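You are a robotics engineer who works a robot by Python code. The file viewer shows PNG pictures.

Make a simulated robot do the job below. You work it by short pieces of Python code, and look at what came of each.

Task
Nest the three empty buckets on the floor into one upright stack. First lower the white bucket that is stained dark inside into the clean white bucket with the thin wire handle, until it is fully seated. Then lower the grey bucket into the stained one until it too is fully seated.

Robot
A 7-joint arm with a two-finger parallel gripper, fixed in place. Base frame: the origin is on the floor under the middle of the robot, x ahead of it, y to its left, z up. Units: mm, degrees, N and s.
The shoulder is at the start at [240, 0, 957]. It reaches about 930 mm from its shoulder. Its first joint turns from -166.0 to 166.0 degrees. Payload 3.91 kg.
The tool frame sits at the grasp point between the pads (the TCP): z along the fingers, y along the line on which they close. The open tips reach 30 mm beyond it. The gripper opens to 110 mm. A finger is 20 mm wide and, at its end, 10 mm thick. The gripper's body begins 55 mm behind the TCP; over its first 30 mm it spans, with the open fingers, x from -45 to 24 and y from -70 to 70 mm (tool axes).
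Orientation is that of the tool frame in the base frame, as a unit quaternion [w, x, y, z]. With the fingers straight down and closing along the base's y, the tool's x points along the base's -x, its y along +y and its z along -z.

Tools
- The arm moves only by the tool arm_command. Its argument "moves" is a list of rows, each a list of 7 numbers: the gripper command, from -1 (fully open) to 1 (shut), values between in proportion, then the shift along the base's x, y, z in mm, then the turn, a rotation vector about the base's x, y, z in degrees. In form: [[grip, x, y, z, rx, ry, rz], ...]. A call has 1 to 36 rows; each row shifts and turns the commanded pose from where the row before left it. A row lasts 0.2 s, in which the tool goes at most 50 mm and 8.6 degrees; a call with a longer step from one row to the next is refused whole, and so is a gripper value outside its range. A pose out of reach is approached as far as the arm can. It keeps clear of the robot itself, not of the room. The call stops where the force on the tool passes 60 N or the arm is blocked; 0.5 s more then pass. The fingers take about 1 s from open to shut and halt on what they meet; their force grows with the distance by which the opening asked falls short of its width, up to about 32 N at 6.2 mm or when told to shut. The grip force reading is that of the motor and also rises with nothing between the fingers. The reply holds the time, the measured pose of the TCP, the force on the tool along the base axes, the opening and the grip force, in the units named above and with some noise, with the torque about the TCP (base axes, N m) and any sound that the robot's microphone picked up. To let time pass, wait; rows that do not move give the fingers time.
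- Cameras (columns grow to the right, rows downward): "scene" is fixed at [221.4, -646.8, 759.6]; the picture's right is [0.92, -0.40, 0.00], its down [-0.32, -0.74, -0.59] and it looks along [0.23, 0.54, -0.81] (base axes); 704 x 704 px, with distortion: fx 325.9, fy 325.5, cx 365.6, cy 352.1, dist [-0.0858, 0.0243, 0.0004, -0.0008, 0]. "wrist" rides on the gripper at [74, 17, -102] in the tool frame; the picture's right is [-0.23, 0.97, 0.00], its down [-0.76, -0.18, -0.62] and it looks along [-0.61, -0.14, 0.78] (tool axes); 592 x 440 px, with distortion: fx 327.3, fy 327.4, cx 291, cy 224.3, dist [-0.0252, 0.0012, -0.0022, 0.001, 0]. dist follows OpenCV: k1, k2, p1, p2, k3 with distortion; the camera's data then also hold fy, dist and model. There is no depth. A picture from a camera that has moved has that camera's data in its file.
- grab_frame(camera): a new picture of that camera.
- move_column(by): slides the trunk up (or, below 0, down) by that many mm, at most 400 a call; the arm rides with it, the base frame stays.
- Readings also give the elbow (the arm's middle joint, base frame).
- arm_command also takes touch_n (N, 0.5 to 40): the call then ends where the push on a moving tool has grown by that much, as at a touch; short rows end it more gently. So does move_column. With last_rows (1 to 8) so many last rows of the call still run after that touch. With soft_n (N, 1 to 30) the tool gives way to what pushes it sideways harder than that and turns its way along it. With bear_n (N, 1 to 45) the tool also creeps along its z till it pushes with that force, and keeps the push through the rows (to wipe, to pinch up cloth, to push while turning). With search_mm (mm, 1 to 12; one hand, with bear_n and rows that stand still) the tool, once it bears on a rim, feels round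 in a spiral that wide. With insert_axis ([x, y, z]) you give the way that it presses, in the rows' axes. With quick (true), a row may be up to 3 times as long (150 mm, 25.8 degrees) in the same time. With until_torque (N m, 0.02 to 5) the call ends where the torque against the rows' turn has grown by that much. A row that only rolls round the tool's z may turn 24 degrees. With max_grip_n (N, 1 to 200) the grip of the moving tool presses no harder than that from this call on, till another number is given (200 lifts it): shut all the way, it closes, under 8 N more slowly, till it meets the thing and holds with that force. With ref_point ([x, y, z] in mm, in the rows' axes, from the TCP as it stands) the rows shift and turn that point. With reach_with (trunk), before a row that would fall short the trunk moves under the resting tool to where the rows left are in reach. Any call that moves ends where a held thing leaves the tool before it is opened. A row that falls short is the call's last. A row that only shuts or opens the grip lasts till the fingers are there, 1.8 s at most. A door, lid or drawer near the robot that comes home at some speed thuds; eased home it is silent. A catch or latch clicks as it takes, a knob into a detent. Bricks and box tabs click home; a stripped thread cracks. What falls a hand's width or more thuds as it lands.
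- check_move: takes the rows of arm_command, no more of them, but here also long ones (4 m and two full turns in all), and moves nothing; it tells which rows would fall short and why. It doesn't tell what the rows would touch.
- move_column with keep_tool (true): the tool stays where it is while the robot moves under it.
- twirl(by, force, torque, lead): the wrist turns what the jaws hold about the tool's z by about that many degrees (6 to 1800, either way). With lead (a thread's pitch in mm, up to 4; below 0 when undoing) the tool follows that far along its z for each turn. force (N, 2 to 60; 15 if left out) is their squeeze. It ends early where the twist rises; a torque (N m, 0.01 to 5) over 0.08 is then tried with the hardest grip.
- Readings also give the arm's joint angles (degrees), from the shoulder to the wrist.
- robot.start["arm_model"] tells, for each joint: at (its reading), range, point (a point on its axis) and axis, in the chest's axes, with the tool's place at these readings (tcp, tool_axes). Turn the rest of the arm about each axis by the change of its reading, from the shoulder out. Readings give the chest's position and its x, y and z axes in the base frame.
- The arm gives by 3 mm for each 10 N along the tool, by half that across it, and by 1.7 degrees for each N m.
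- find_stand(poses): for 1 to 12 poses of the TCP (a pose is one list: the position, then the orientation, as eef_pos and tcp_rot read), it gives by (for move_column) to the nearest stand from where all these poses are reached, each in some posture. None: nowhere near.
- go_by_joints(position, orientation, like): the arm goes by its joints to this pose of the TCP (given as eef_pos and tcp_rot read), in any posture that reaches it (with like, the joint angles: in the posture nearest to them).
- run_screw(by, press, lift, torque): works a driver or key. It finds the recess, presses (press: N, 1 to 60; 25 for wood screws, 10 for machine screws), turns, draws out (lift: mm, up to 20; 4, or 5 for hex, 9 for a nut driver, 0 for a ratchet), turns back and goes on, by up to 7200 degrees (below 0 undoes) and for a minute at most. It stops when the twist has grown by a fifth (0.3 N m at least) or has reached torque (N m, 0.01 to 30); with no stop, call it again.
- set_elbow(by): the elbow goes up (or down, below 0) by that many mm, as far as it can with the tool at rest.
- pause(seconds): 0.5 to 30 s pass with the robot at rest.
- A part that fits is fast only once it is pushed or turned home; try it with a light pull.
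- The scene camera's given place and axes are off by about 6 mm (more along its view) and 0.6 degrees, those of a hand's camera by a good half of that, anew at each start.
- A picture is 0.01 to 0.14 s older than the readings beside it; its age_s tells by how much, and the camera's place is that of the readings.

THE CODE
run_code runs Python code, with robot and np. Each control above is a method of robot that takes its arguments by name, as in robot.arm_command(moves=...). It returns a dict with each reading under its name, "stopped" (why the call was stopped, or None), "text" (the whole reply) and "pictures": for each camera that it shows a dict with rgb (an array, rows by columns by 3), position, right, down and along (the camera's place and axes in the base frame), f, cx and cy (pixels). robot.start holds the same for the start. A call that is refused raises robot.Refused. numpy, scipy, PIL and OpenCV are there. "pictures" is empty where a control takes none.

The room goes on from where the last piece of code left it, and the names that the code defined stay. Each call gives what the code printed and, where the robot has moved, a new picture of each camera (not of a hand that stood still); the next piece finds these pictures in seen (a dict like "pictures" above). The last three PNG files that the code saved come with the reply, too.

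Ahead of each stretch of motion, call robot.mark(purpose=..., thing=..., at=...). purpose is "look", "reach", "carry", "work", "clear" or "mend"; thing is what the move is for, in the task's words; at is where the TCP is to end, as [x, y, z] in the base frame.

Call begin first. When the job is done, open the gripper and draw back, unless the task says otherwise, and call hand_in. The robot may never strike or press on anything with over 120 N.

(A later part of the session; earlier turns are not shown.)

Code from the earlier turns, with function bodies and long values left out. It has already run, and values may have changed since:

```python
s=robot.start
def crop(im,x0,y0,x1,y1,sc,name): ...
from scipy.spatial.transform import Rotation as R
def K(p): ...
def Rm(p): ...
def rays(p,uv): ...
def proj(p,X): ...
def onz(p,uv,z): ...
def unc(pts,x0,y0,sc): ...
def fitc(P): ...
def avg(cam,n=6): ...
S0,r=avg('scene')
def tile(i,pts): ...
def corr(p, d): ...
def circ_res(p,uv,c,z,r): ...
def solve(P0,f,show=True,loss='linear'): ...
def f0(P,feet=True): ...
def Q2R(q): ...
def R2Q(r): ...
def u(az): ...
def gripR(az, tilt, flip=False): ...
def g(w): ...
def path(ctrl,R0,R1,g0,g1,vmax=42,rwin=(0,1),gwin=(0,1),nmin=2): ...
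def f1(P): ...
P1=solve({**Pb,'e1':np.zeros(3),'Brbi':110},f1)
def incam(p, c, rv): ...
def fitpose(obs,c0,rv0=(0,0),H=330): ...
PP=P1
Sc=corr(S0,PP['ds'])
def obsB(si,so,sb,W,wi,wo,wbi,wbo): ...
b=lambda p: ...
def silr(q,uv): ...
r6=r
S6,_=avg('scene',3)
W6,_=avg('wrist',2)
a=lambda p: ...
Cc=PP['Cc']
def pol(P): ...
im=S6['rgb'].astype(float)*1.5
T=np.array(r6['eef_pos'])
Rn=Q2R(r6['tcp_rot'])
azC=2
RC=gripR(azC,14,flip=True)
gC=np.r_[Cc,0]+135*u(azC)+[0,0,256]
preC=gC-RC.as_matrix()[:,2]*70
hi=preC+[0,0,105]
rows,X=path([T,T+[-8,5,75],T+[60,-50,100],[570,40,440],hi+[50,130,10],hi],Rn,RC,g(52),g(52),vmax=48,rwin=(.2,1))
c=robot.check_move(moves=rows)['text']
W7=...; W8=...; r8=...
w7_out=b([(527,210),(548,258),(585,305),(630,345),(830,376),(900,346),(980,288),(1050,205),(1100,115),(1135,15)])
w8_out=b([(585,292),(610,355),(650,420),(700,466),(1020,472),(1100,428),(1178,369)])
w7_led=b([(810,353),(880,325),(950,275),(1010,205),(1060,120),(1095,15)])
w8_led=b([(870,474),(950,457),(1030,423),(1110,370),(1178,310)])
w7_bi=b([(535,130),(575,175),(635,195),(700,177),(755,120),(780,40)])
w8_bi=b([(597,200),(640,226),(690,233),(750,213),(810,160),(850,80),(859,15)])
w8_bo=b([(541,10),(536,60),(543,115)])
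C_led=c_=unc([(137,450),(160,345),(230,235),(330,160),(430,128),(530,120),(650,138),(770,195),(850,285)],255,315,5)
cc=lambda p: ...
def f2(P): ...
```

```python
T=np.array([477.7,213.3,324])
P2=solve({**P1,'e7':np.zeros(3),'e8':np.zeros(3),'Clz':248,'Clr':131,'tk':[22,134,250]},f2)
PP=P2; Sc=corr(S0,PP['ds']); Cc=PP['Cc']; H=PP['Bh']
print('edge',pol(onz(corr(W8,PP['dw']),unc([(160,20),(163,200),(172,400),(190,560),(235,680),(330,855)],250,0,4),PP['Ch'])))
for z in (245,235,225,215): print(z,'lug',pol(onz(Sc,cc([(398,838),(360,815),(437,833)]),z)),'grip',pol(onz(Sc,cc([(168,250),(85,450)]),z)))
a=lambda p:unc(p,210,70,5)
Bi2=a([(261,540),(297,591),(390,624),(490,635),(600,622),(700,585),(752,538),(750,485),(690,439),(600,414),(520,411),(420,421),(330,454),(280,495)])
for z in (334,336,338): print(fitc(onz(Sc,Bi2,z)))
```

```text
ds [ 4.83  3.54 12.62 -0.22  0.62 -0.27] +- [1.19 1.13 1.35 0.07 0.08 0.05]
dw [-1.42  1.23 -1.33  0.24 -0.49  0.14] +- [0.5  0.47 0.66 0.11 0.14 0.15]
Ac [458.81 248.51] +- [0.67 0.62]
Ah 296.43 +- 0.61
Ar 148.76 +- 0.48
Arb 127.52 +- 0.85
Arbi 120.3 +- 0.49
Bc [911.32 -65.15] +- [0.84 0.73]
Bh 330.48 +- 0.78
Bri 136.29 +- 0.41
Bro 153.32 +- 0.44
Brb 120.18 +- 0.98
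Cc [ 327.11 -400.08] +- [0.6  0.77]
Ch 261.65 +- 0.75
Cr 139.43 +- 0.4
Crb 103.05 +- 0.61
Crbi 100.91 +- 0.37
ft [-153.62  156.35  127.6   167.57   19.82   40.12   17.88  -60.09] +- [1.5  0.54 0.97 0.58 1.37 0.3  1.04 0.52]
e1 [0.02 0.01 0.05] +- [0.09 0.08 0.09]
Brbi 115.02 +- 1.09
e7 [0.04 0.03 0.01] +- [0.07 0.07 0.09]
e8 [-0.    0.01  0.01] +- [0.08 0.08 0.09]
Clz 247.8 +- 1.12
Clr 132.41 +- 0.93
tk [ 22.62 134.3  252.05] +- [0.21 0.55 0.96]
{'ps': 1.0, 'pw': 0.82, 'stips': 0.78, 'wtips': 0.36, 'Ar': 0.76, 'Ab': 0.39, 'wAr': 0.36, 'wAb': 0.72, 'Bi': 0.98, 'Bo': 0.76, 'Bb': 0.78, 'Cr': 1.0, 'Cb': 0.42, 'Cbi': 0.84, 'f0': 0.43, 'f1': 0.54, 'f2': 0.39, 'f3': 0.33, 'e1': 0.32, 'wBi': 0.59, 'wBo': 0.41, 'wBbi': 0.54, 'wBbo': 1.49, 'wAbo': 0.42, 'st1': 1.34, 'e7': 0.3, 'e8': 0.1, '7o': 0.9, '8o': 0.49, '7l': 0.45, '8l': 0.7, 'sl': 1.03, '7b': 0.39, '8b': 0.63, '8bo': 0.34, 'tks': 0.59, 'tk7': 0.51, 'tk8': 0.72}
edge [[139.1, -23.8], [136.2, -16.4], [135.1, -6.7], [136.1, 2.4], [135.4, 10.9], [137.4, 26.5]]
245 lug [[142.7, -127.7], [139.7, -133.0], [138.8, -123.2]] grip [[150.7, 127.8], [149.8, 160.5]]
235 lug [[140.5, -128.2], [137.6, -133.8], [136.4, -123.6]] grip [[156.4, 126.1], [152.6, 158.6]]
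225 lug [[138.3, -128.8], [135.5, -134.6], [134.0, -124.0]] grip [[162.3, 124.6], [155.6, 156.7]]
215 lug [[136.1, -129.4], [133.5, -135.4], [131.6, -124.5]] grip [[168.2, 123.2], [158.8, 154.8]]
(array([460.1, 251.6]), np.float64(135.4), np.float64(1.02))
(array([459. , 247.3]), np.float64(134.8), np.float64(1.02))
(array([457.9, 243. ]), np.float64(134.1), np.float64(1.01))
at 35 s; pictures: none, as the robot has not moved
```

```python
Tn=np.array(r8['eef_pos']); Rn=Q2R(r8['tcp_rot'])
azC=3; RC=gripR(azC,15,flip=True); gC=np.r_[Cc,0]+137.5*u(azC)+[0,0,259]
Bn=np.array([459.5,249.5]); gAC=np.r_[Bn,0]+137.5*u(azC)
rows,X=path([Tn,gC],Rn,RC,g(52),g(30),vmax=25,gwin=(0.3,1))
chk=rows+[[1,0,0,130,0,3,0],[1,150,250,0,0,0,0],[1,*((gAC-gC)[:2]-[150,250]),0,0,0,0],[1,0,0,-130,0,0,0]]
c=robot.check_move(moves=chk)['text']; print(gC,len(rows),c)
if 'every row is in reach' in c:
    robot.mark(purpose='reach',thing='grey bucket',at=gC.round().tolist())
    r=robot.arm_command(moves=rows); print(r['text'])
    if not r['stopped'] and np.linalg.norm(r['ft_force'])<3:
        r=robot.arm_command(moves=[[1,0,0,0,0,0,0]]); print(r['text'])
    S9,_=avg('scene',3); W9,_=avg('wrist',2); r9=r
    crop(S9['rgb'],255,300,500,510,5,'a.png'); crop(W9['rgb'],0,0,592,440,2,'b.png')
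```

```text
[ 464.42609763 -392.88025018  259.        ] 4 every row is in reach
t: 35.8
eef_pos: [465.2, -392.9, 260.1]
tcp_rot: [0.094, 0.721, -0.681, -0.09]
ft_force: [-0.7, -0.2, -1.1]
torque: [0.0, 0.0, -0.02]
grip_width: 30.6
finger_force: 0.2
joint angles: [19.3, 25.9, 61.9, 55.9, -38.8, -75.5, -159.1]
elbow: [392.4, -87.9, 609.6]
joints allow a turn about the tool's z of: [340.0, -10.0]
trunk travel left (down, up): [-440.0, 243.0]
chest position: [140.5, -0.6, 924.2]
chest axes: [[1.0, 0.0, 0.0], [0.0, 1.0, 0.0], [0.0, 0.0, 1.0]]
t: 36.8
eef_pos: [465.3, -393.5, 258.3]
tcp_rot: [0.094, 0.72, -0.681, -0.089]
ft_force: [-2.5, 0.6, 1.5]
mean force: [-0.77, 0.33, 0.75]
torque: [-0.03, 0.0, -0.02]
grip_width: 8.2
finger_force: 32.2
joint angles: [19.3, 25.8, 61.9, 56.0, -38.8, -75.4, -159.0]
elbow: [394.2, -85.0, 603.8]
joints allow a turn about the tool's z of: [340.0, -10.0]
trunk travel left (down, up): [-440.0, 243.0]
chest position: [140.5, -0.6, 924.2]
chest axes: [[1.0, 0.0, 0.0001], [0.0, 1.0, -0.0001], [-0.0001, 0.0001, 1.0]]
at 37 s; pictures: scene, wrist, a.png, b.png
```

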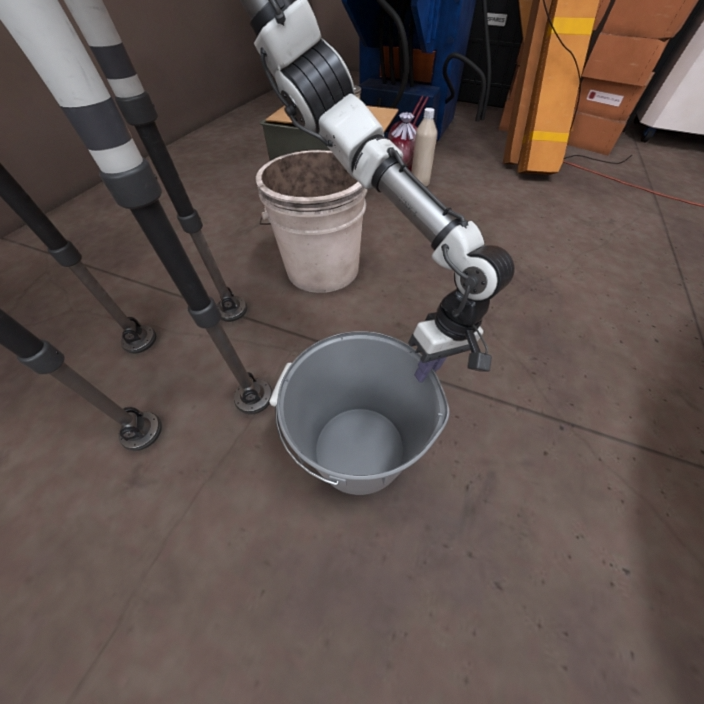

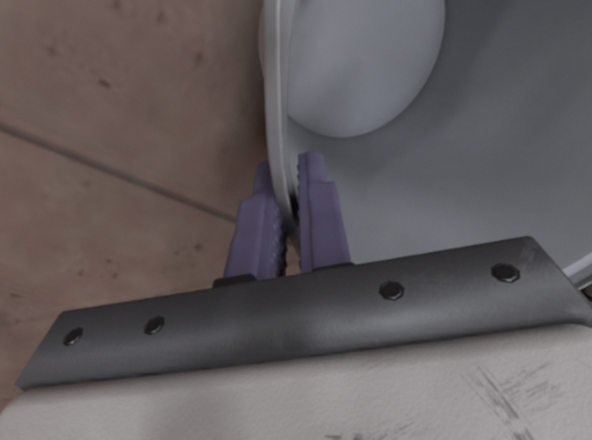

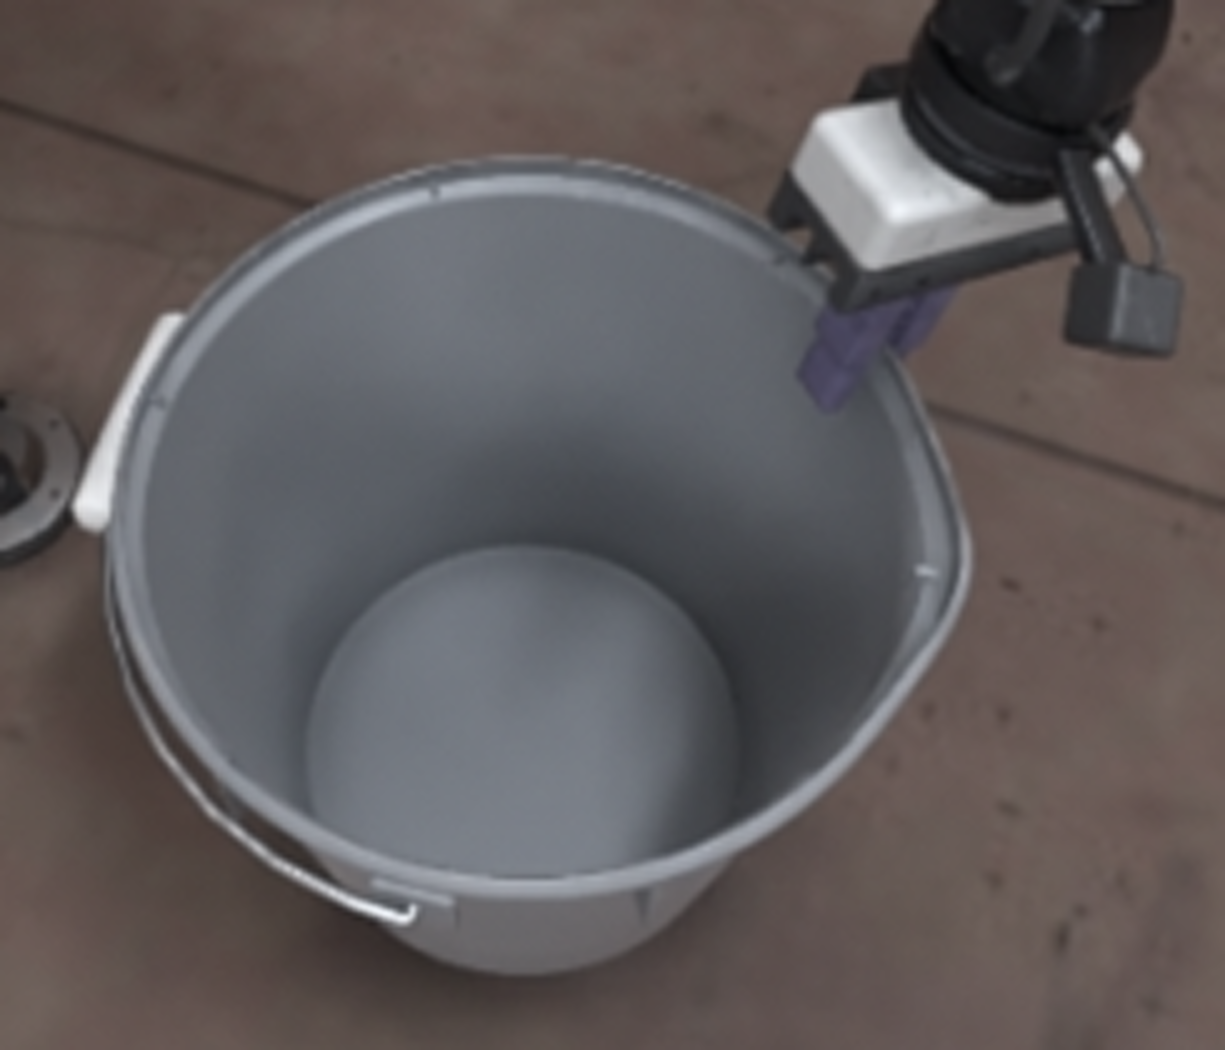

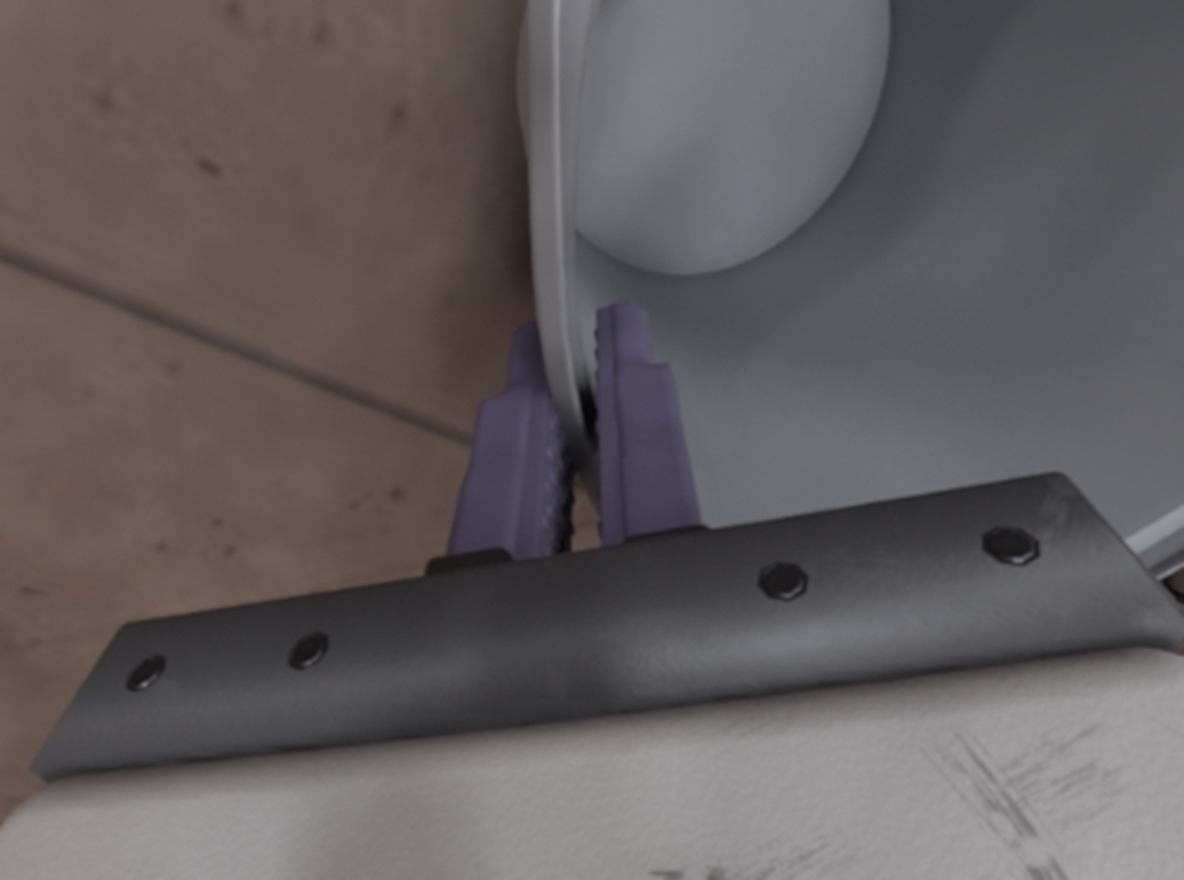

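```python
robot.mark(purpose='carry',thing='grey bucket',at=[round(gAC[0]),round(gAC[1]),362])
r=robot.move_column(by=80); print(r['text']); r10=r
S10,_=avg('scene',3); W10,_=avg('wrist',2)
crop(S10['rgb'],240,260,490,500,5,'a.png'); crop(W10['rgb'],0,0,592,440,2,'b.png')
```

```text
t: 38.4
eef_pos: [466.0, -393.1, 338.4]
tcp_rot: [0.093, 0.721, -0.681, -0.09]
ft_force: [0.0, -0.6, -4.1]
torque: [-0.06, -0.58, 0.03]
grip_width: 8.1
finger_force: 31.9
joint angles: [19.3, 26.3, 62.6, 55.6, -39.4, -75.2, -159.3]
elbow: [394.8, -88.9, 687.9]
trunk travel left (down, up): [-520.0, 163.0]
chest position: [139.9, 0.4, 1004.4]
chest axes: [[1.0, 0.0, -0.0001], [0.0, 1.0, 0.0002], [0.0001, -0.0002, 1.0]]
at 38 s; pictures: scene, wrist, a.png, b.png
```

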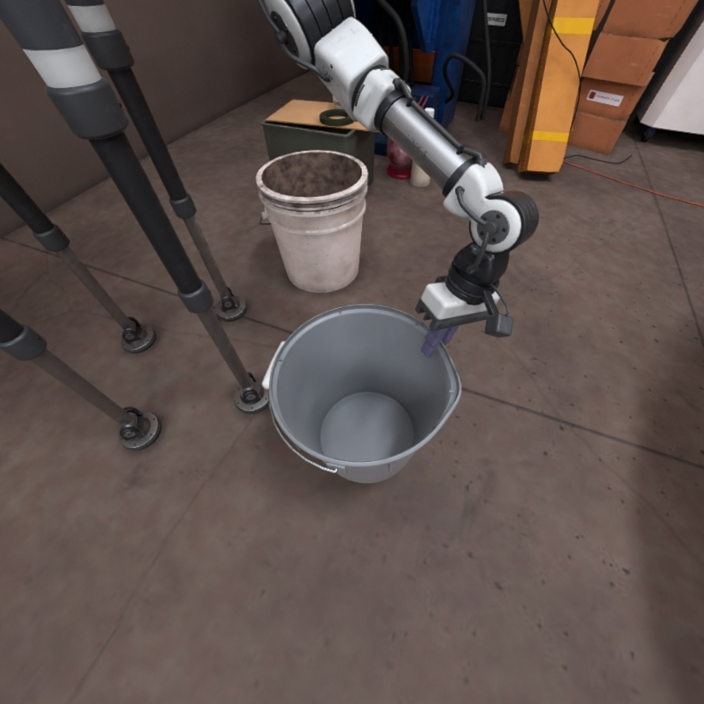

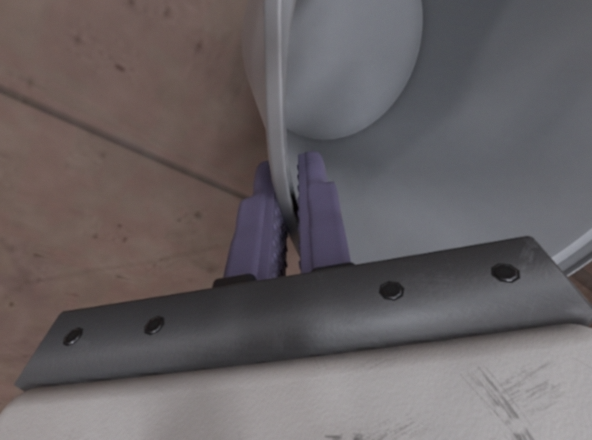

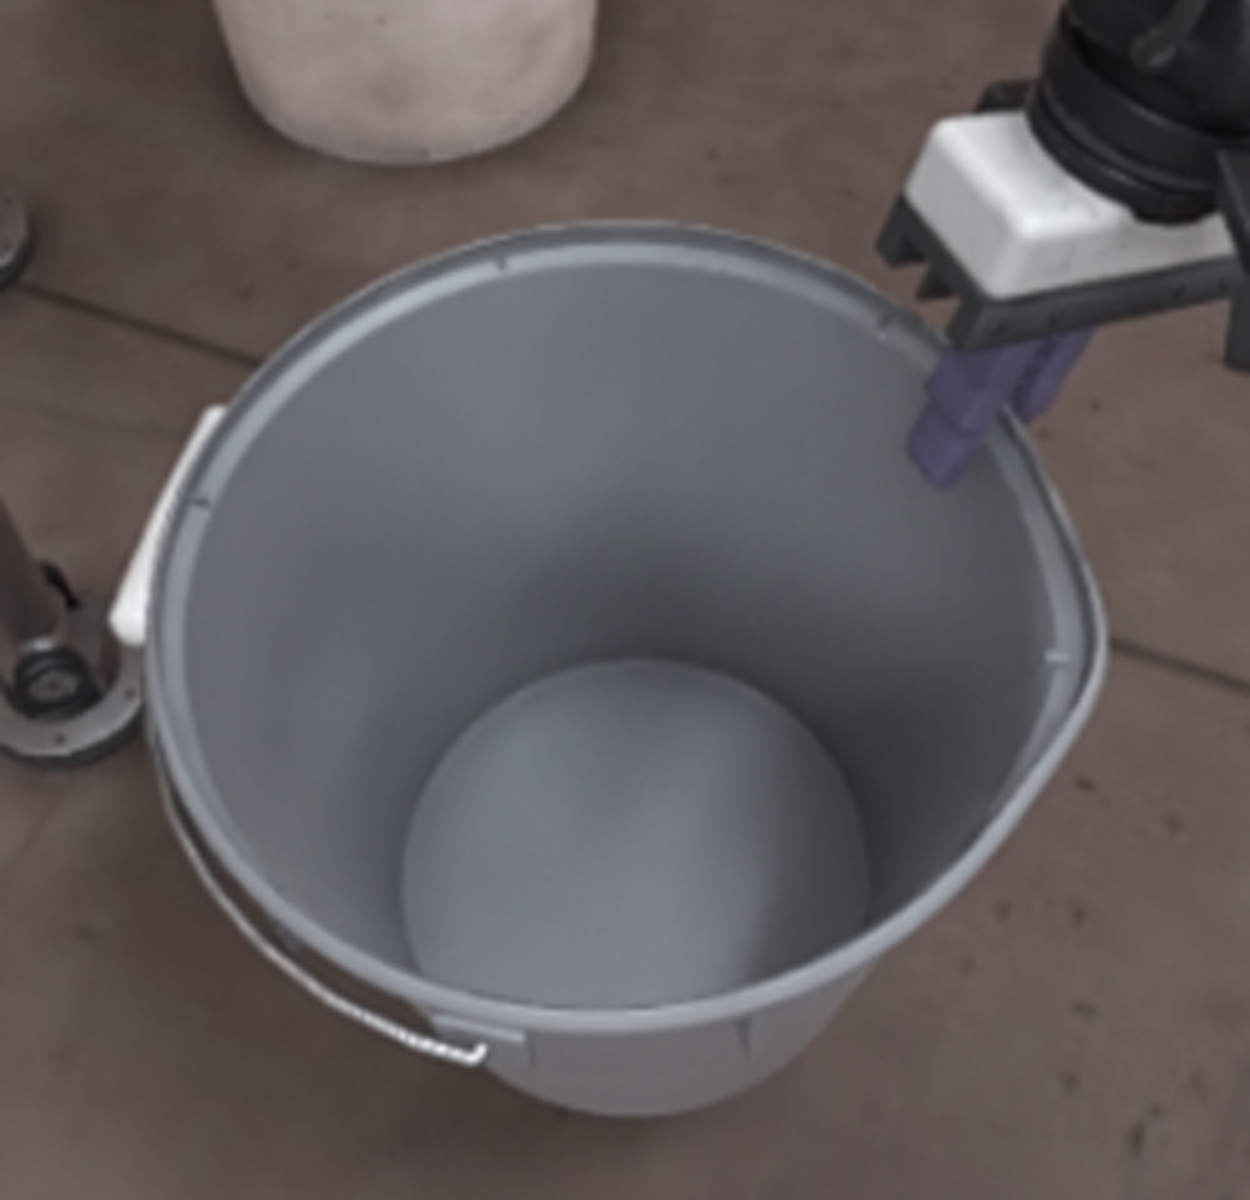

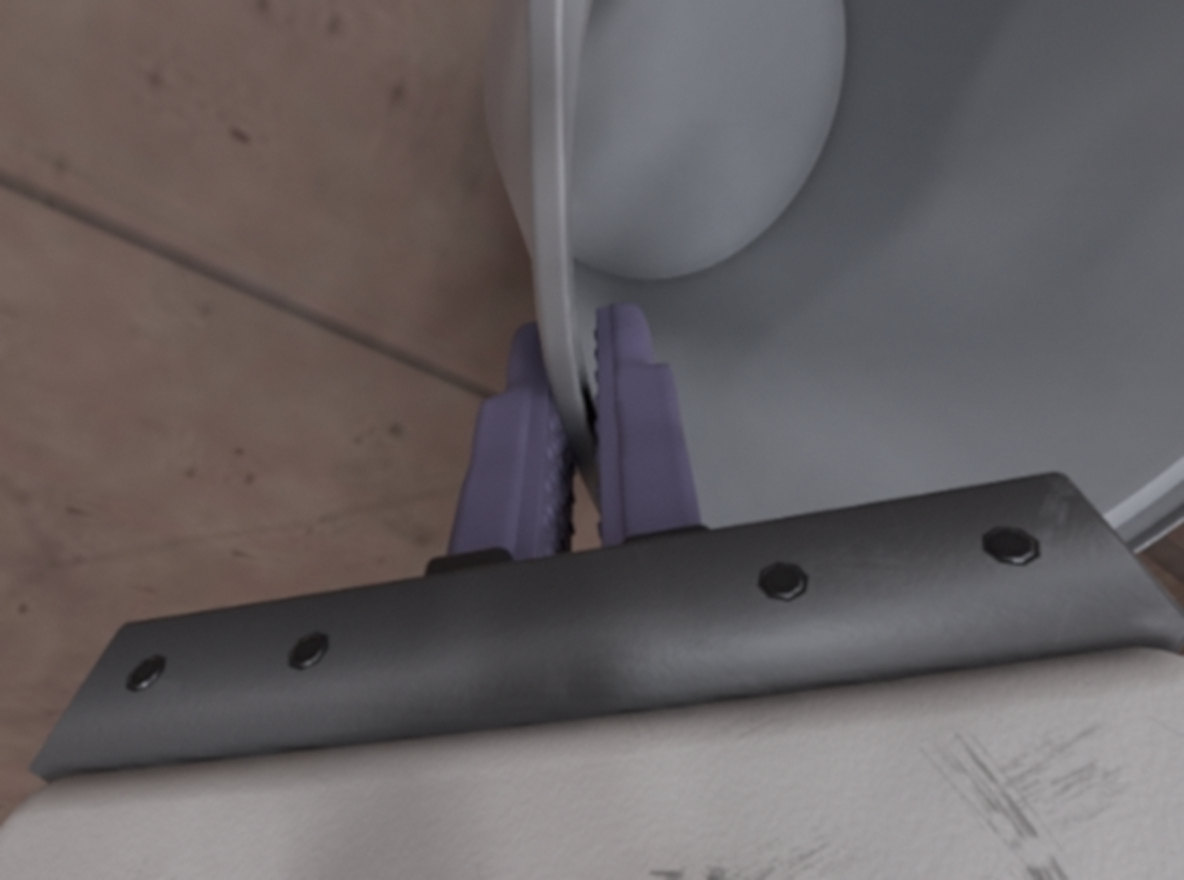

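```python
a=lambda p:unc(p,240,260,5); HC=PP['Ch']; Wc=corr(W10,PP['dw'])
wCbi=b([(578,262),(620,275),(660,280),(730,260),(790,205),(830,130),(846,40)]); wCbo=b([(488,15),(484,75),(492,140)]); wCl=b([(1115,514),(1178,459)])
pose10=fitpose([(Sc,a([(147,640),(170,520),(240,385),(350,292),(480,238),(620,219),(760,240),(880,290),(930,918),(820,988),(620,1033),(450,1008),(310,935),(210,830),(160,730)]),0,PP['Cr'],.7),
 (Sc,a([(402,880),(430,775),(510,695),(630,658),(750,688),(835,765),(870,870),(415,960)]),6-HC,PP['Crbi'],.5),
 (Sc,a([(510,1082),(570,1108),(640,1116),(720,1100),(790,1063),(845,1005)]),1-HC,PP['Crb'],.5),
 (Wc,wCbi,6-HC,PP['Crbi'],1),(Wc,wCbo,1-HC,PP['Crb'],1.5),(Wc,wCl,PP['Clz']-HC,PP['Clr'],1)],[328,-400,335],(0,-3),H=HC)
```

```text
c [ 331.94 -401.81  333.96] +- [0.45 0.44 0.48]
rv [ 0.63 -3.04] +- [0.11 0.12]
{'0': 0.74, '1': 0.9, '2': 1.31, '3': 1.69, '4': 0.76, '5': 1.9}
bottom centre [ 345.8 -398.9   72.7]
at 38 s; pictures: none, as the robot has not moved
```

```python
r=robot.move_column(by=160); print(r['text'])
Tn=np.array(r['eef_pos']); Rn=Q2R(r['tcp_rot'])
Rc=R.from_rotvec(np.radians([-0.5,3.0,0]))
off=Rc.apply(pose10['c']-np.array(r10['eef_pos'])); print(off)
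tgt=np.r_[Bn-off[:2],628]; print(tgt)
rows,X=path([Tn,Tn+[30,20,70],Tn+[140,200,140],tgt+[15,-150,10],tgt],Rn,Rc*Rn,1,1,vmax=42)
print(X.round()[::2])
c=robot.check_move(moves=rows)['text']; print(c)
if not r['stopped'] and 7<r['grip_width']<10 and 'every row is in reach' in c:
    r=robot.arm_command(moves=rows); print(r['text']); r11=r
    S11,_=avg('scene',3); W11,_=avg('wrist',2)
    crop(S11['rgb'],210,0,410,240,5,'a.png'); crop(W11['rgb'],0,0,592,440,2,'b.png')
```

```text
t: 41.2
eef_pos: [465.5, -394.0, 496.8]
tcp_rot: [0.093, 0.721, -0.68, -0.09]
ft_force: [0.9, -0.5, -4.3]
torque: [0.0, -0.63, 0.02]
grip_width: 8.1
finger_force: 31.4
joint angles: [19.7, 26.3, 62.1, 55.3, -39.3, -75.1, -159.1]
elbow: [393.0, -87.8, 849.8]
trunk travel left (down, up): [-680.0, 3.0]
chest position: [140.7, -0.1, 1165.1]
chest axes: [[1.0, 0.0, -0.0002], [0.0, 1.0, 0.0002], [0.0002, -0.0002, 1.0]]
[-134.10987976   -8.71338038    2.6586155 ]
[593.60987976 258.21338038 628.        ]
[[ 466. -394.  497.]
 [ 471. -390.  509.]
 [ 491. -368.  542.]
 [ 524. -315.  579.]
 [ 555. -242.  604.]
 [ 579. -163.  620.]
 [ 593.  -81.  629.]
 [ 601.    2.  633.]
 [ 603.   86.  634.]
 [ 601.  168.  633.]
 [ 597.  226.  630.]
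 [ 594.  255.  628.]]
every row is in reach
t: 46.2
eef_pos: [593.2, 258.6, 629.4]
tcp_rot: [0.113, 0.717, -0.68, -0.105]
ft_force: [0.4, 0.2, -3.7]
torque: [0.02, -0.62, 0.0]
grip_width: 8.1
finger_force: 31.8
joint angles: [-77.2, 25.9, 64.5, 80.0, -19.8, -109.0, -78.2]
elbow: [309.5, 157.6, 845.1]
joints allow a turn about the tool's z of: [280.0, -100.0]
trunk travel left (down, up): [-680.0, 3.0]
chest position: [140.7, 0.1, 1165.2]
chest axes: [[1.0, 0.0, -0.0002], [0.0, 1.0, -0.0001], [0.0002, 0.0001, 1.0]]
at 46 s; pictures: scene, wrist, a.png, b.png
```

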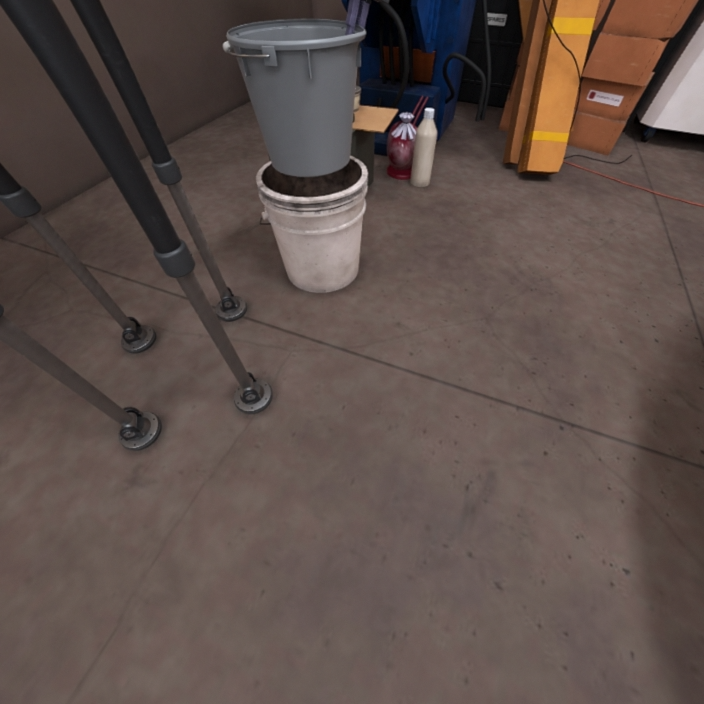

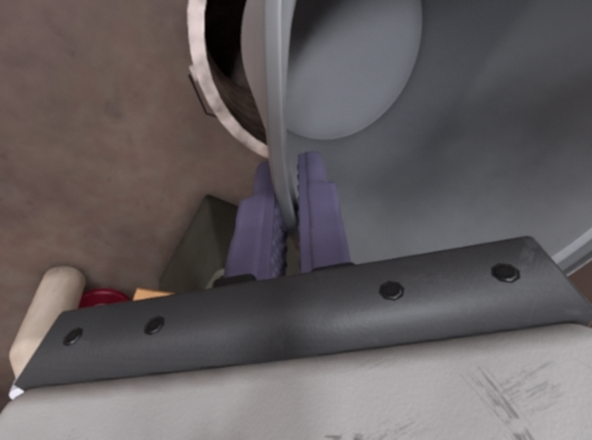

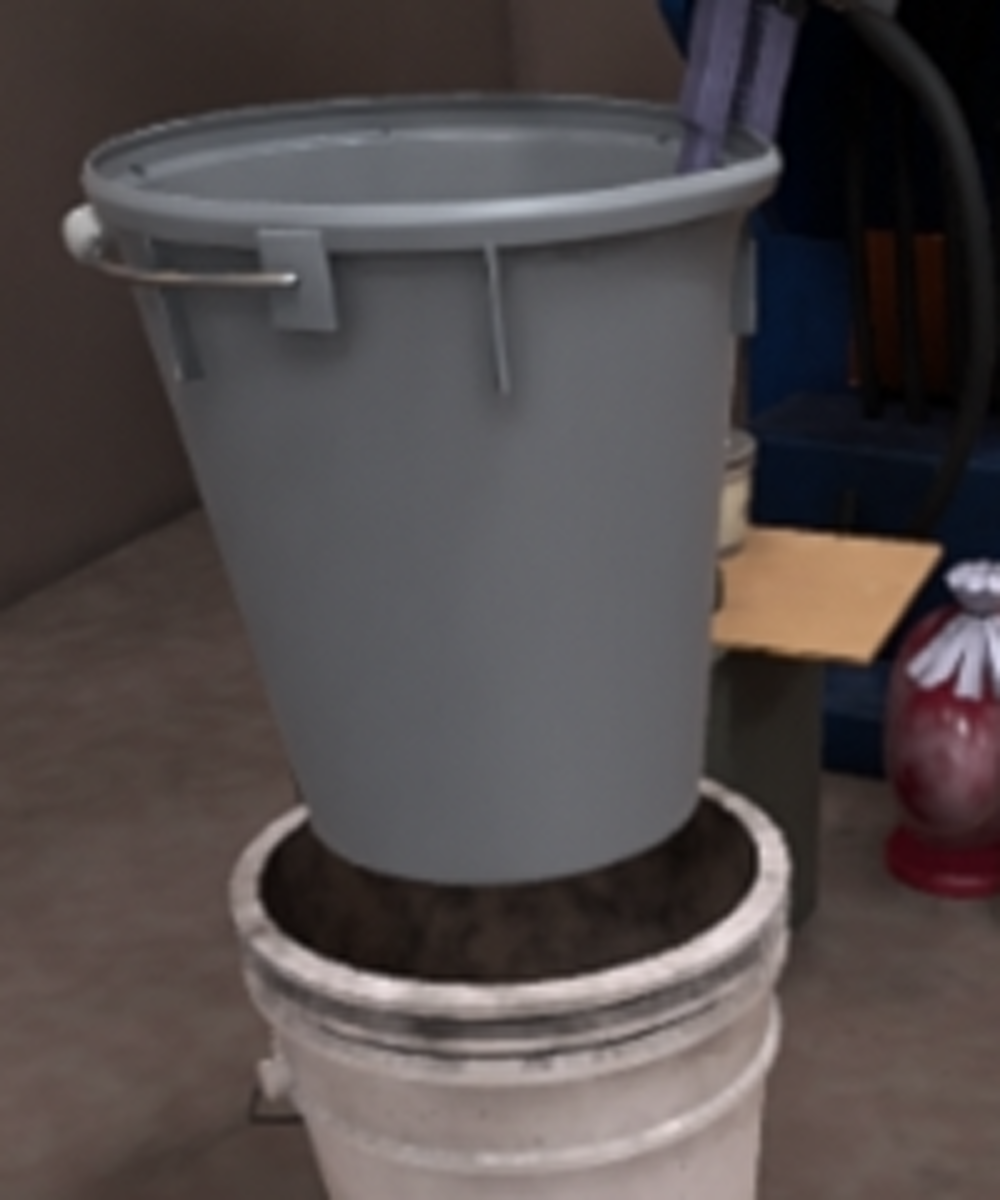

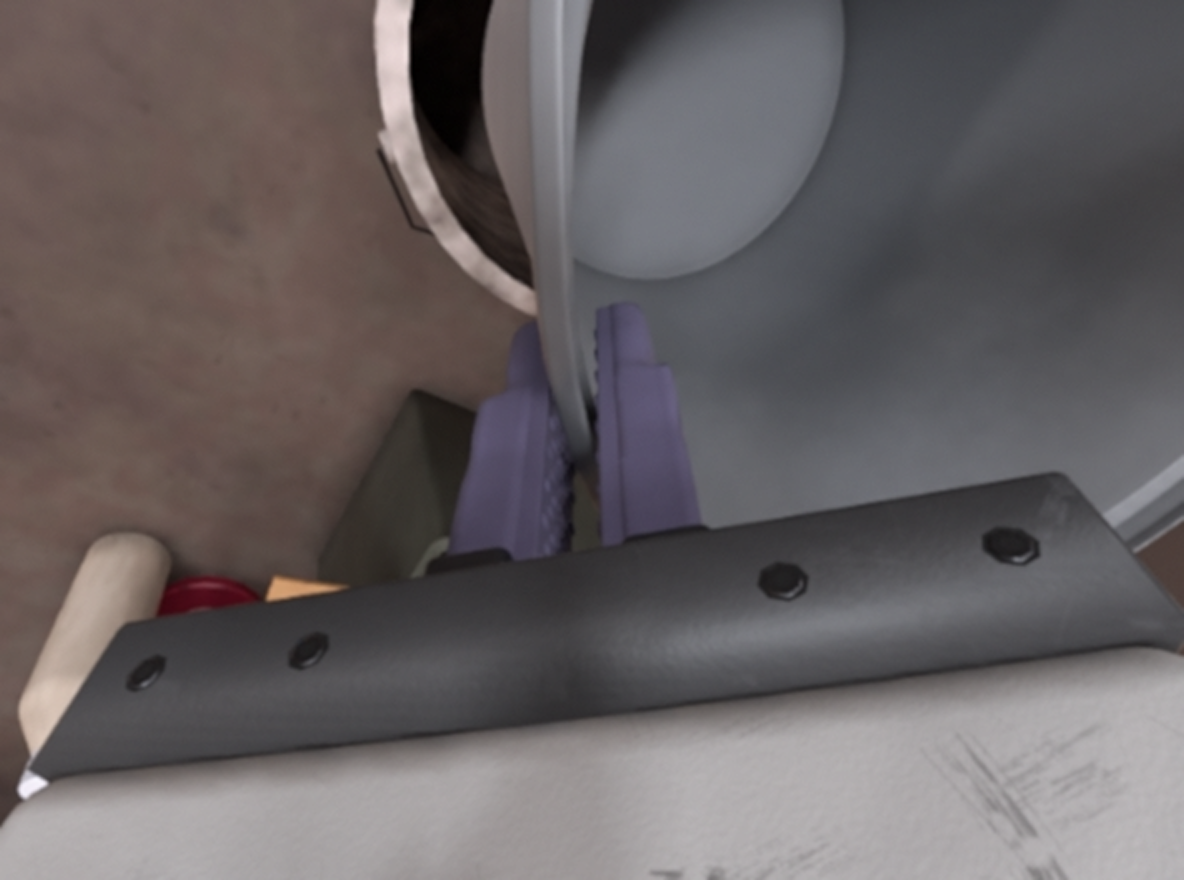

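```python
a=lambda p:unc(p,210,0,5); Wc=corr(W11,PP['dw'])
pose11=fitpose([(Sc,a([(83,172),(120,140),(200,116),(330,98),(480,92),(620,100),(755,133)]),0,PP['Cr'],.7),
 (Sc,a([(325,843),(380,872),(470,886),(560,879),(630,858),(685,822)]),1-HC,PP['Crb'],.5),
 (Wc,wCbi+[-.5,0],6-HC,PP['Crbi'],1),(Wc,b([(491,10),(481,80),(488,140)]),1-HC,PP['Crb'],1),(Wc,wCl,PP['Clz']-HC,PP['Clr'],1)],[460,250,632],(0,0),H=HC)
print('B rim from wrist',fitc(onz(Wc,b([(411,5),(410,60),(415,120),(430,172),(455,218),(490,258),(528,286)]),335)))
Pw=onz(Wc,b([(411,5),(410,60),(415,120),(430,172),(455,218),(490,258),(528,286)]),335)[:,:2]-Bn; print(np.linalg.norm(Pw,axis=1).round(1),np.degrees(np.arctan2(Pw[:,1],Pw[:,0])).round())
q=incam(Sc,pose11['c'],pose11['rv'])
def onaz(q,uv,az):
    d=rays(q,uv); n=u(az+90); t=-(q['position']@n)/(d@n); X=q['position']+d*t[:,None]; return np.c_[X@u(az),X[:,2]].round(1).tolist()
print('rib202',onaz(q,a([(148,240),(182,378)]),202.6)); print('lug',onaz(q,a([(292,232),(303,329),(296,278)]),232.6))
print('sil',silr(q,a([(135,290),(200,500),(310,815),(735,300),(718,560),(700,790),(752,332),(756,245)])))
crop(np.clip(S11['rgb']*1.6,0,255).astype(np.uint8),215,5,375,100,7,'a.png')
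```

```text
c [457.88 246.5  631.32] +- [1.32 1.3  0.39]
rv [ 1.17 -1.07] +- [0.27 0.29]
{'0': 0.44, '1': 0.59, '2': 0.61, '3': 0.65, '4': 1.94}
bottom centre [462.8 251.8 369.8]
B rim from wrist (array([464.4, 252.1]), np.float64(133.9), np.float64(0.42))
[137.7 137.1 138.6 139.5 139.6 139.3 139.3] [-26. -16.  -5.   7.  18.  31.  44.]
rib202 [[138.0, -8.6], [137.1, -51.8]]
lug [[136.0, -1.2], [141.1, -28.5], [139.4, -13.7]]
sil [[ 130.1  -35.6]
 [ 123.7 -112.4]
 [ 105.  -258.8]
 [ 125.1  -50. ]
 [ 114.9 -152.1]
 [ 102.3 -262.6]
 [ 132.4  -61.2]
 [ 134.5  -30.8]]
at 46 s; pictures: a.png
```

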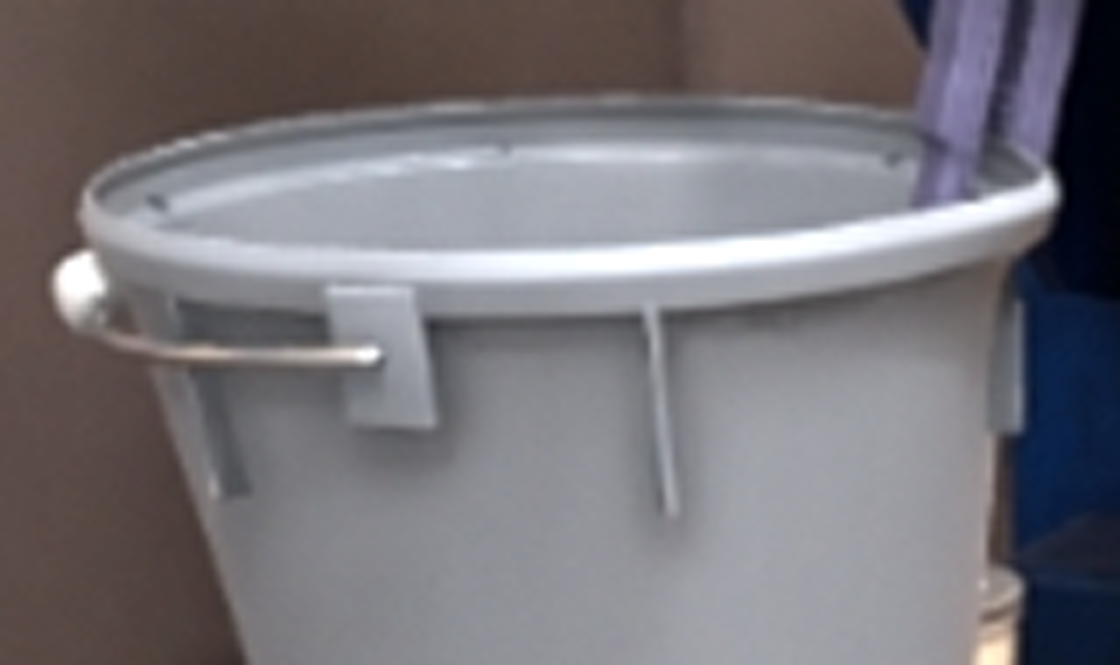

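```python
r=robot.move_column(by=-185); print(r['text']); r12=r
S12,_=avg('scene',4); W12,_=avg('wrist',2)
crop(S12['rgb'],230,90,400,240,7,'a.png'); crop(W12['rgb'],0,0,592,440,2,'b.png')
```

```text
t: 49.0
eef_pos: [594.3, 258.1, 446.1]
tcp_rot: [0.112, 0.717, -0.68, -0.105]
ft_force: [0.2, 0.1, -3.9]
torque: [0.01, -0.63, -0.04]
grip_width: 8.1
finger_force: 31.8
joint angles: [-77.1, 25.9, 64.5, 80.2, -19.8, -109.2, -78.3]
elbow: [308.3, 160.7, 664.3]
trunk travel left (down, up): [-495.0, 188.0]
chest position: [141.0, -0.1, 978.6]
chest axes: [[1.0, 0.0, -0.0003], [0.0, 1.0, -0.0001], [0.0003, 0.0001, 1.0]]
at 49 s; pictures: scene, wrist, a.png, b.png
```

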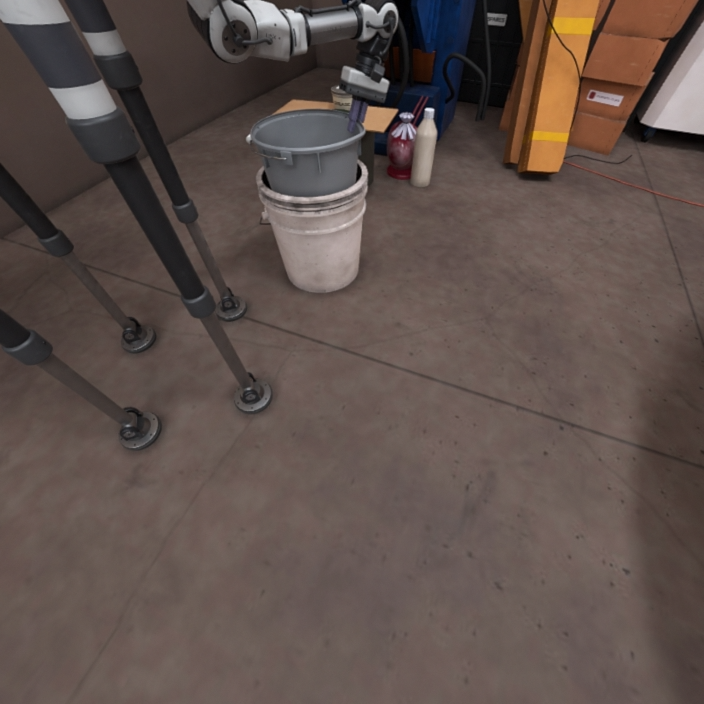

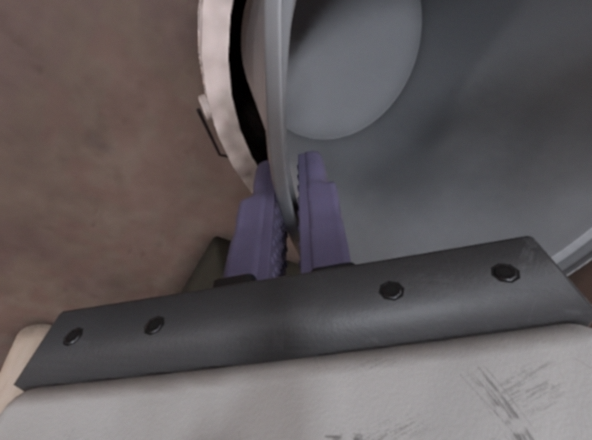

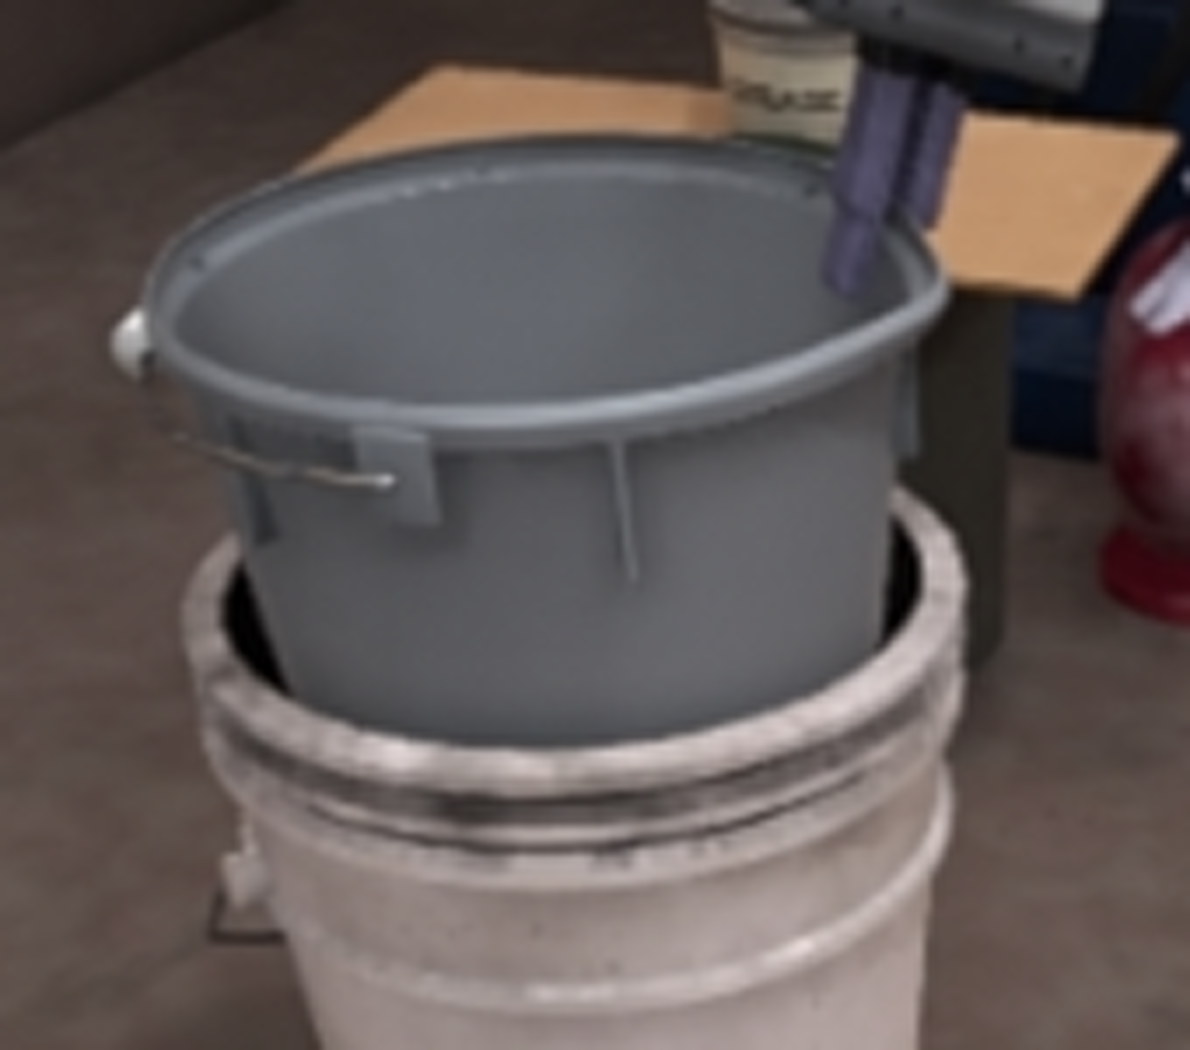

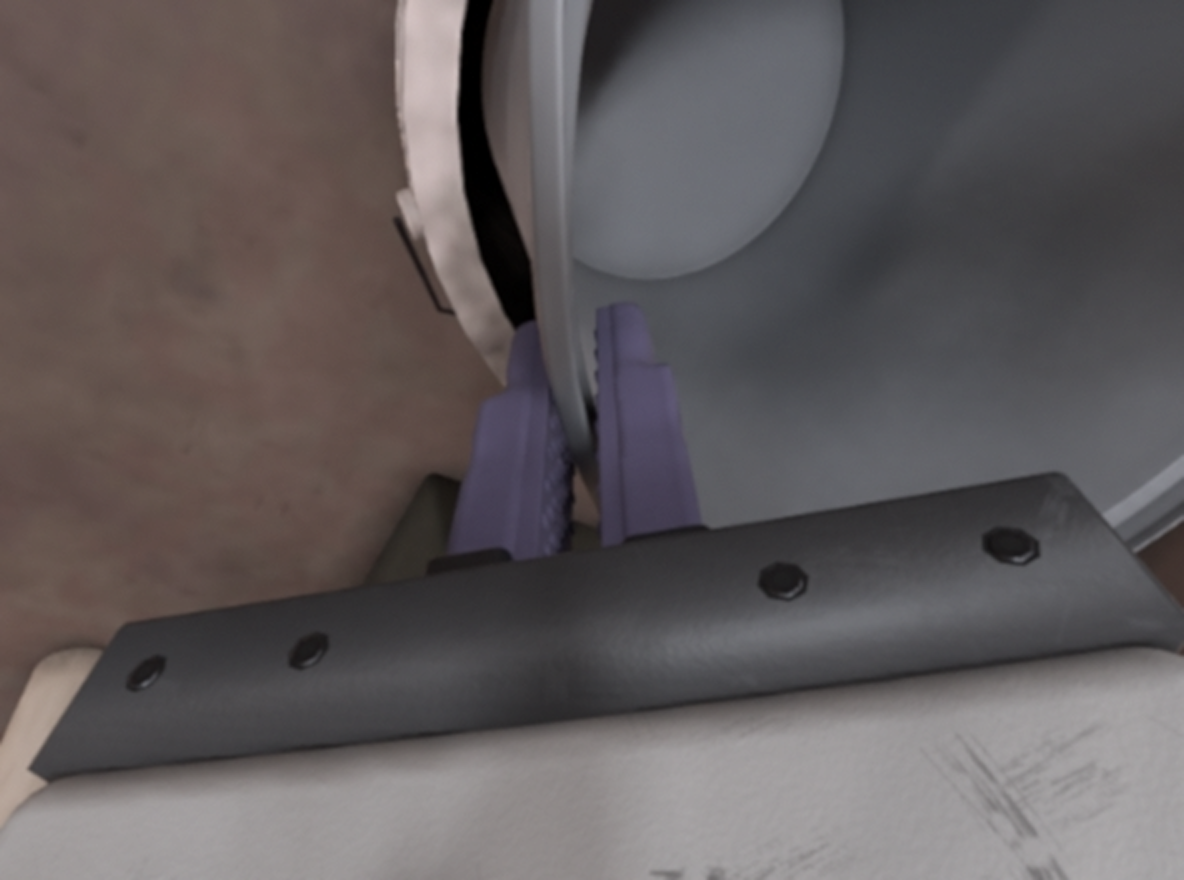

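```python
a10=lambda p:unc(p,240,260,5); a11=lambda p:unc(p,215,5,7); a11b=lambda p:unc(p,210,0,5); a12=lambda p:unc(p,230,90,7)
def toolpose(W):
    # mean tool pose from the averaged wrist camera data
    Mt=Rm(s['pictures']['wrist'])@Q2R(s['tcp_rot']).as_matrix()
    Rt=R.from_matrix(Rm(W).T@Mt); pt=Q2R(s['tcp_rot']).inv().apply(s['pictures']['wrist']['position']-np.array(s['eef_pos']))
    return W['position']-Rt.apply(pt),Rt
tp={k:toolpose(W) for k,W in ((10,W10),(11,W11),(12,W12))}
for k in tp: print(k,tp[k][0].round(1))
def inb(p,c,Rb):
    q=dict(p); Ri=Rb.inv(); q['position']=Ri.apply(p['position']-c)
    for k in('right','down','along'): q[k]=Ri.apply(p[k])
    return q
def f3(P):
    o=f2(P); Sx=corr(S0,P['ds']); R12=R.from_rotvec(np.radians(P['rv']))
    Q={};QW={}
    for k,W in ((10,W10),(11,W11),(12,W12)):
        D=tp[k][1]*tp[12][1].inv(); e=P['e%d'%k] if k!=12 else np.zeros(6)
        if k!=12: o['e%d'%k]=e/[.5,.5,.5,.15,.2,.15]
        D=R.from_rotvec(np.radians(e[3:]))*D
        c=tp[k][0]+e[:3]+D.apply(P['c']-tp[12][0]); Q[k]=inb(Sx,c,D*R12); QW[k]=inb(corr(W,P['dw']),c,D*R12)
    Z=np.zeros(2); h=P['Ch']; a0=P['tk'][0]
    tk=np.array([[0,0,P['tk'][2]-h]+P['tk'][1]*u(a0+60*i) for i in range(3)])
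    rib=lambda i:np.array([0,0,P['rib'][1]])+P['rib'][0]*u(a0+60*i)
    lug=lambda sgn,z:np.array([0,0,z])+P['lug'][0]*u(a0+210)+sgn*P['lug'][1]*u(a0+300)
    piv=np.array([0,0,P['piv'][1]])+P['piv'][0]*u(a0+210)
    o['r10']=circ_res(Q[10],a10([(147,640),(170,520),(240,385),(350,292),(480,238),(620,219),(760,240),(880,290)]),Z,0,P['Cr'])/.7
    o['b10']=circ_res(Q[10],a10([(402,880),(430,775),(510,695),(630,658),(750,688),(835,765),(870,870),(415,960)]),Z,6-h,P['Crbi'])/.5
    o['p10']=(proj(Q[10],[*tk,rib(4),lug(1,P['lug'][2]),piv])-a10([(886,323),(501,262),(200,503),(748,1058),(523,1038),(481,1052)]))/.5
    o['p11']=(proj(Q[11],[*tk,rib(3),rib(4),rib(5),lug(-1,P['lug'][2]),lug(1,P['lug'][2]),lug(-1,P['lug'][3]),lug(1,P['lug'][3]),piv])-a11([(893,160),(505,149),(156,202),(217,496),(673,518),(1021,431),(327,287),(413,289),(352,424),(438,429),(377,355)]))/.4
    o['p12']=(proj(Q[12],[tk[0],tk[2],rib(3),rib(4),rib(5),lug(-1,P['lug'][2]),lug(1,P['lug'][2]),lug(1,P['lug'][3]),piv])-a12([(811,189),(197,263),(256,541),(633,581),(916,455),(355,430),(427,433),(438,525),(387,481)]))/.4
    o['b11']=circ_res(Q[11],a11b([(325,843),(380,872),(470,886),(560,879),(630,858),(685,822)]),Z,1-h,P['Crb'])/.5
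    o['w12']=circ_res(QW[12],wCbi+[-.5,0],Z,6-h,P['Crbi']); o['w12l']=circ_res(QW[12],wCl,Z,P['Clz']-h,P['Clr'])
    o['Bs']=circ_res(Sx,Bi2,P['Bn'][:2],P['Bn'][2],P['Bri'])/.5
    o['Bw11']=circ_res(corr(W11,P['dw']),b([(411,5),(410,60),(415,120),(430,172),(455,218),(490,258),(528,286)]),P['Bn'][:2],P['Bn'][2],P['Bri'])/1.5
    o['Bw12']=circ_res(corr(W12,P['dw']),b([(466,5),(459,60),(459,120),(465,190),(482,260),(510,320)]),P['Bn'][:2],P['Bn'][2],P['Bri'])/1
    return o
P3=solve({**P2,'c':[460,249,449],'rv':[.01,.01,.01],'e10':np.zeros(6),'e11':np.zeros(6),'rib':[135,-60],'lug':[138,13,-7,-40],'piv':[141,-24],'Bn':[460,250,335]},f3,show=False)
for k in ('c','rv','rib','lug','piv','Bn','Bri','Bh','Ch','Cr','Ac','ds','dw'): print(k,np.round(P3[k],1))
print({k:round(float(np.sqrt(np.mean(np.square(v)))),2) for k,v in list(f3(P3).items())[-14:]})
```

```text
10 [ 468.  -393.2  339.3]
11 [595.9 258.8 630.8]
12 [595.9 258.2 445.3]
c [459.5 250.9 446.7]
rv [ 0.3 -0.5  0.7]
rib [138.1 -54.1]
lug [140.4  12.2  -3.  -31.7]
piv [144.  -16.2]
Bn [461.5 252.6 333.3]
Bri 136.0
Bh 330.7
Ch 262.6
Cr 139.1
Ac [459.2 248.8]
ds [ 5.5  2.2 13.1 -0.3  0.6 -0.3]
dw [-1.3  1.4 -1.3  0.3 -0.5  0.3]
{'tk8': 1.05, 'e10': 0.54, 'e11': 1.07, 'r10': 0.71, 'b10': 0.5, 'p10': 0.56, 'p11': 0.62, 'p12': 0.88, 'b11': 0.4, 'w12': 0.79, 'w12l': 1.66, 'Bs': 0.54, 'Bw11': 0.33, 'Bw12': 0.32}
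at 49 s; pictures: none, as the robot has not moved
```

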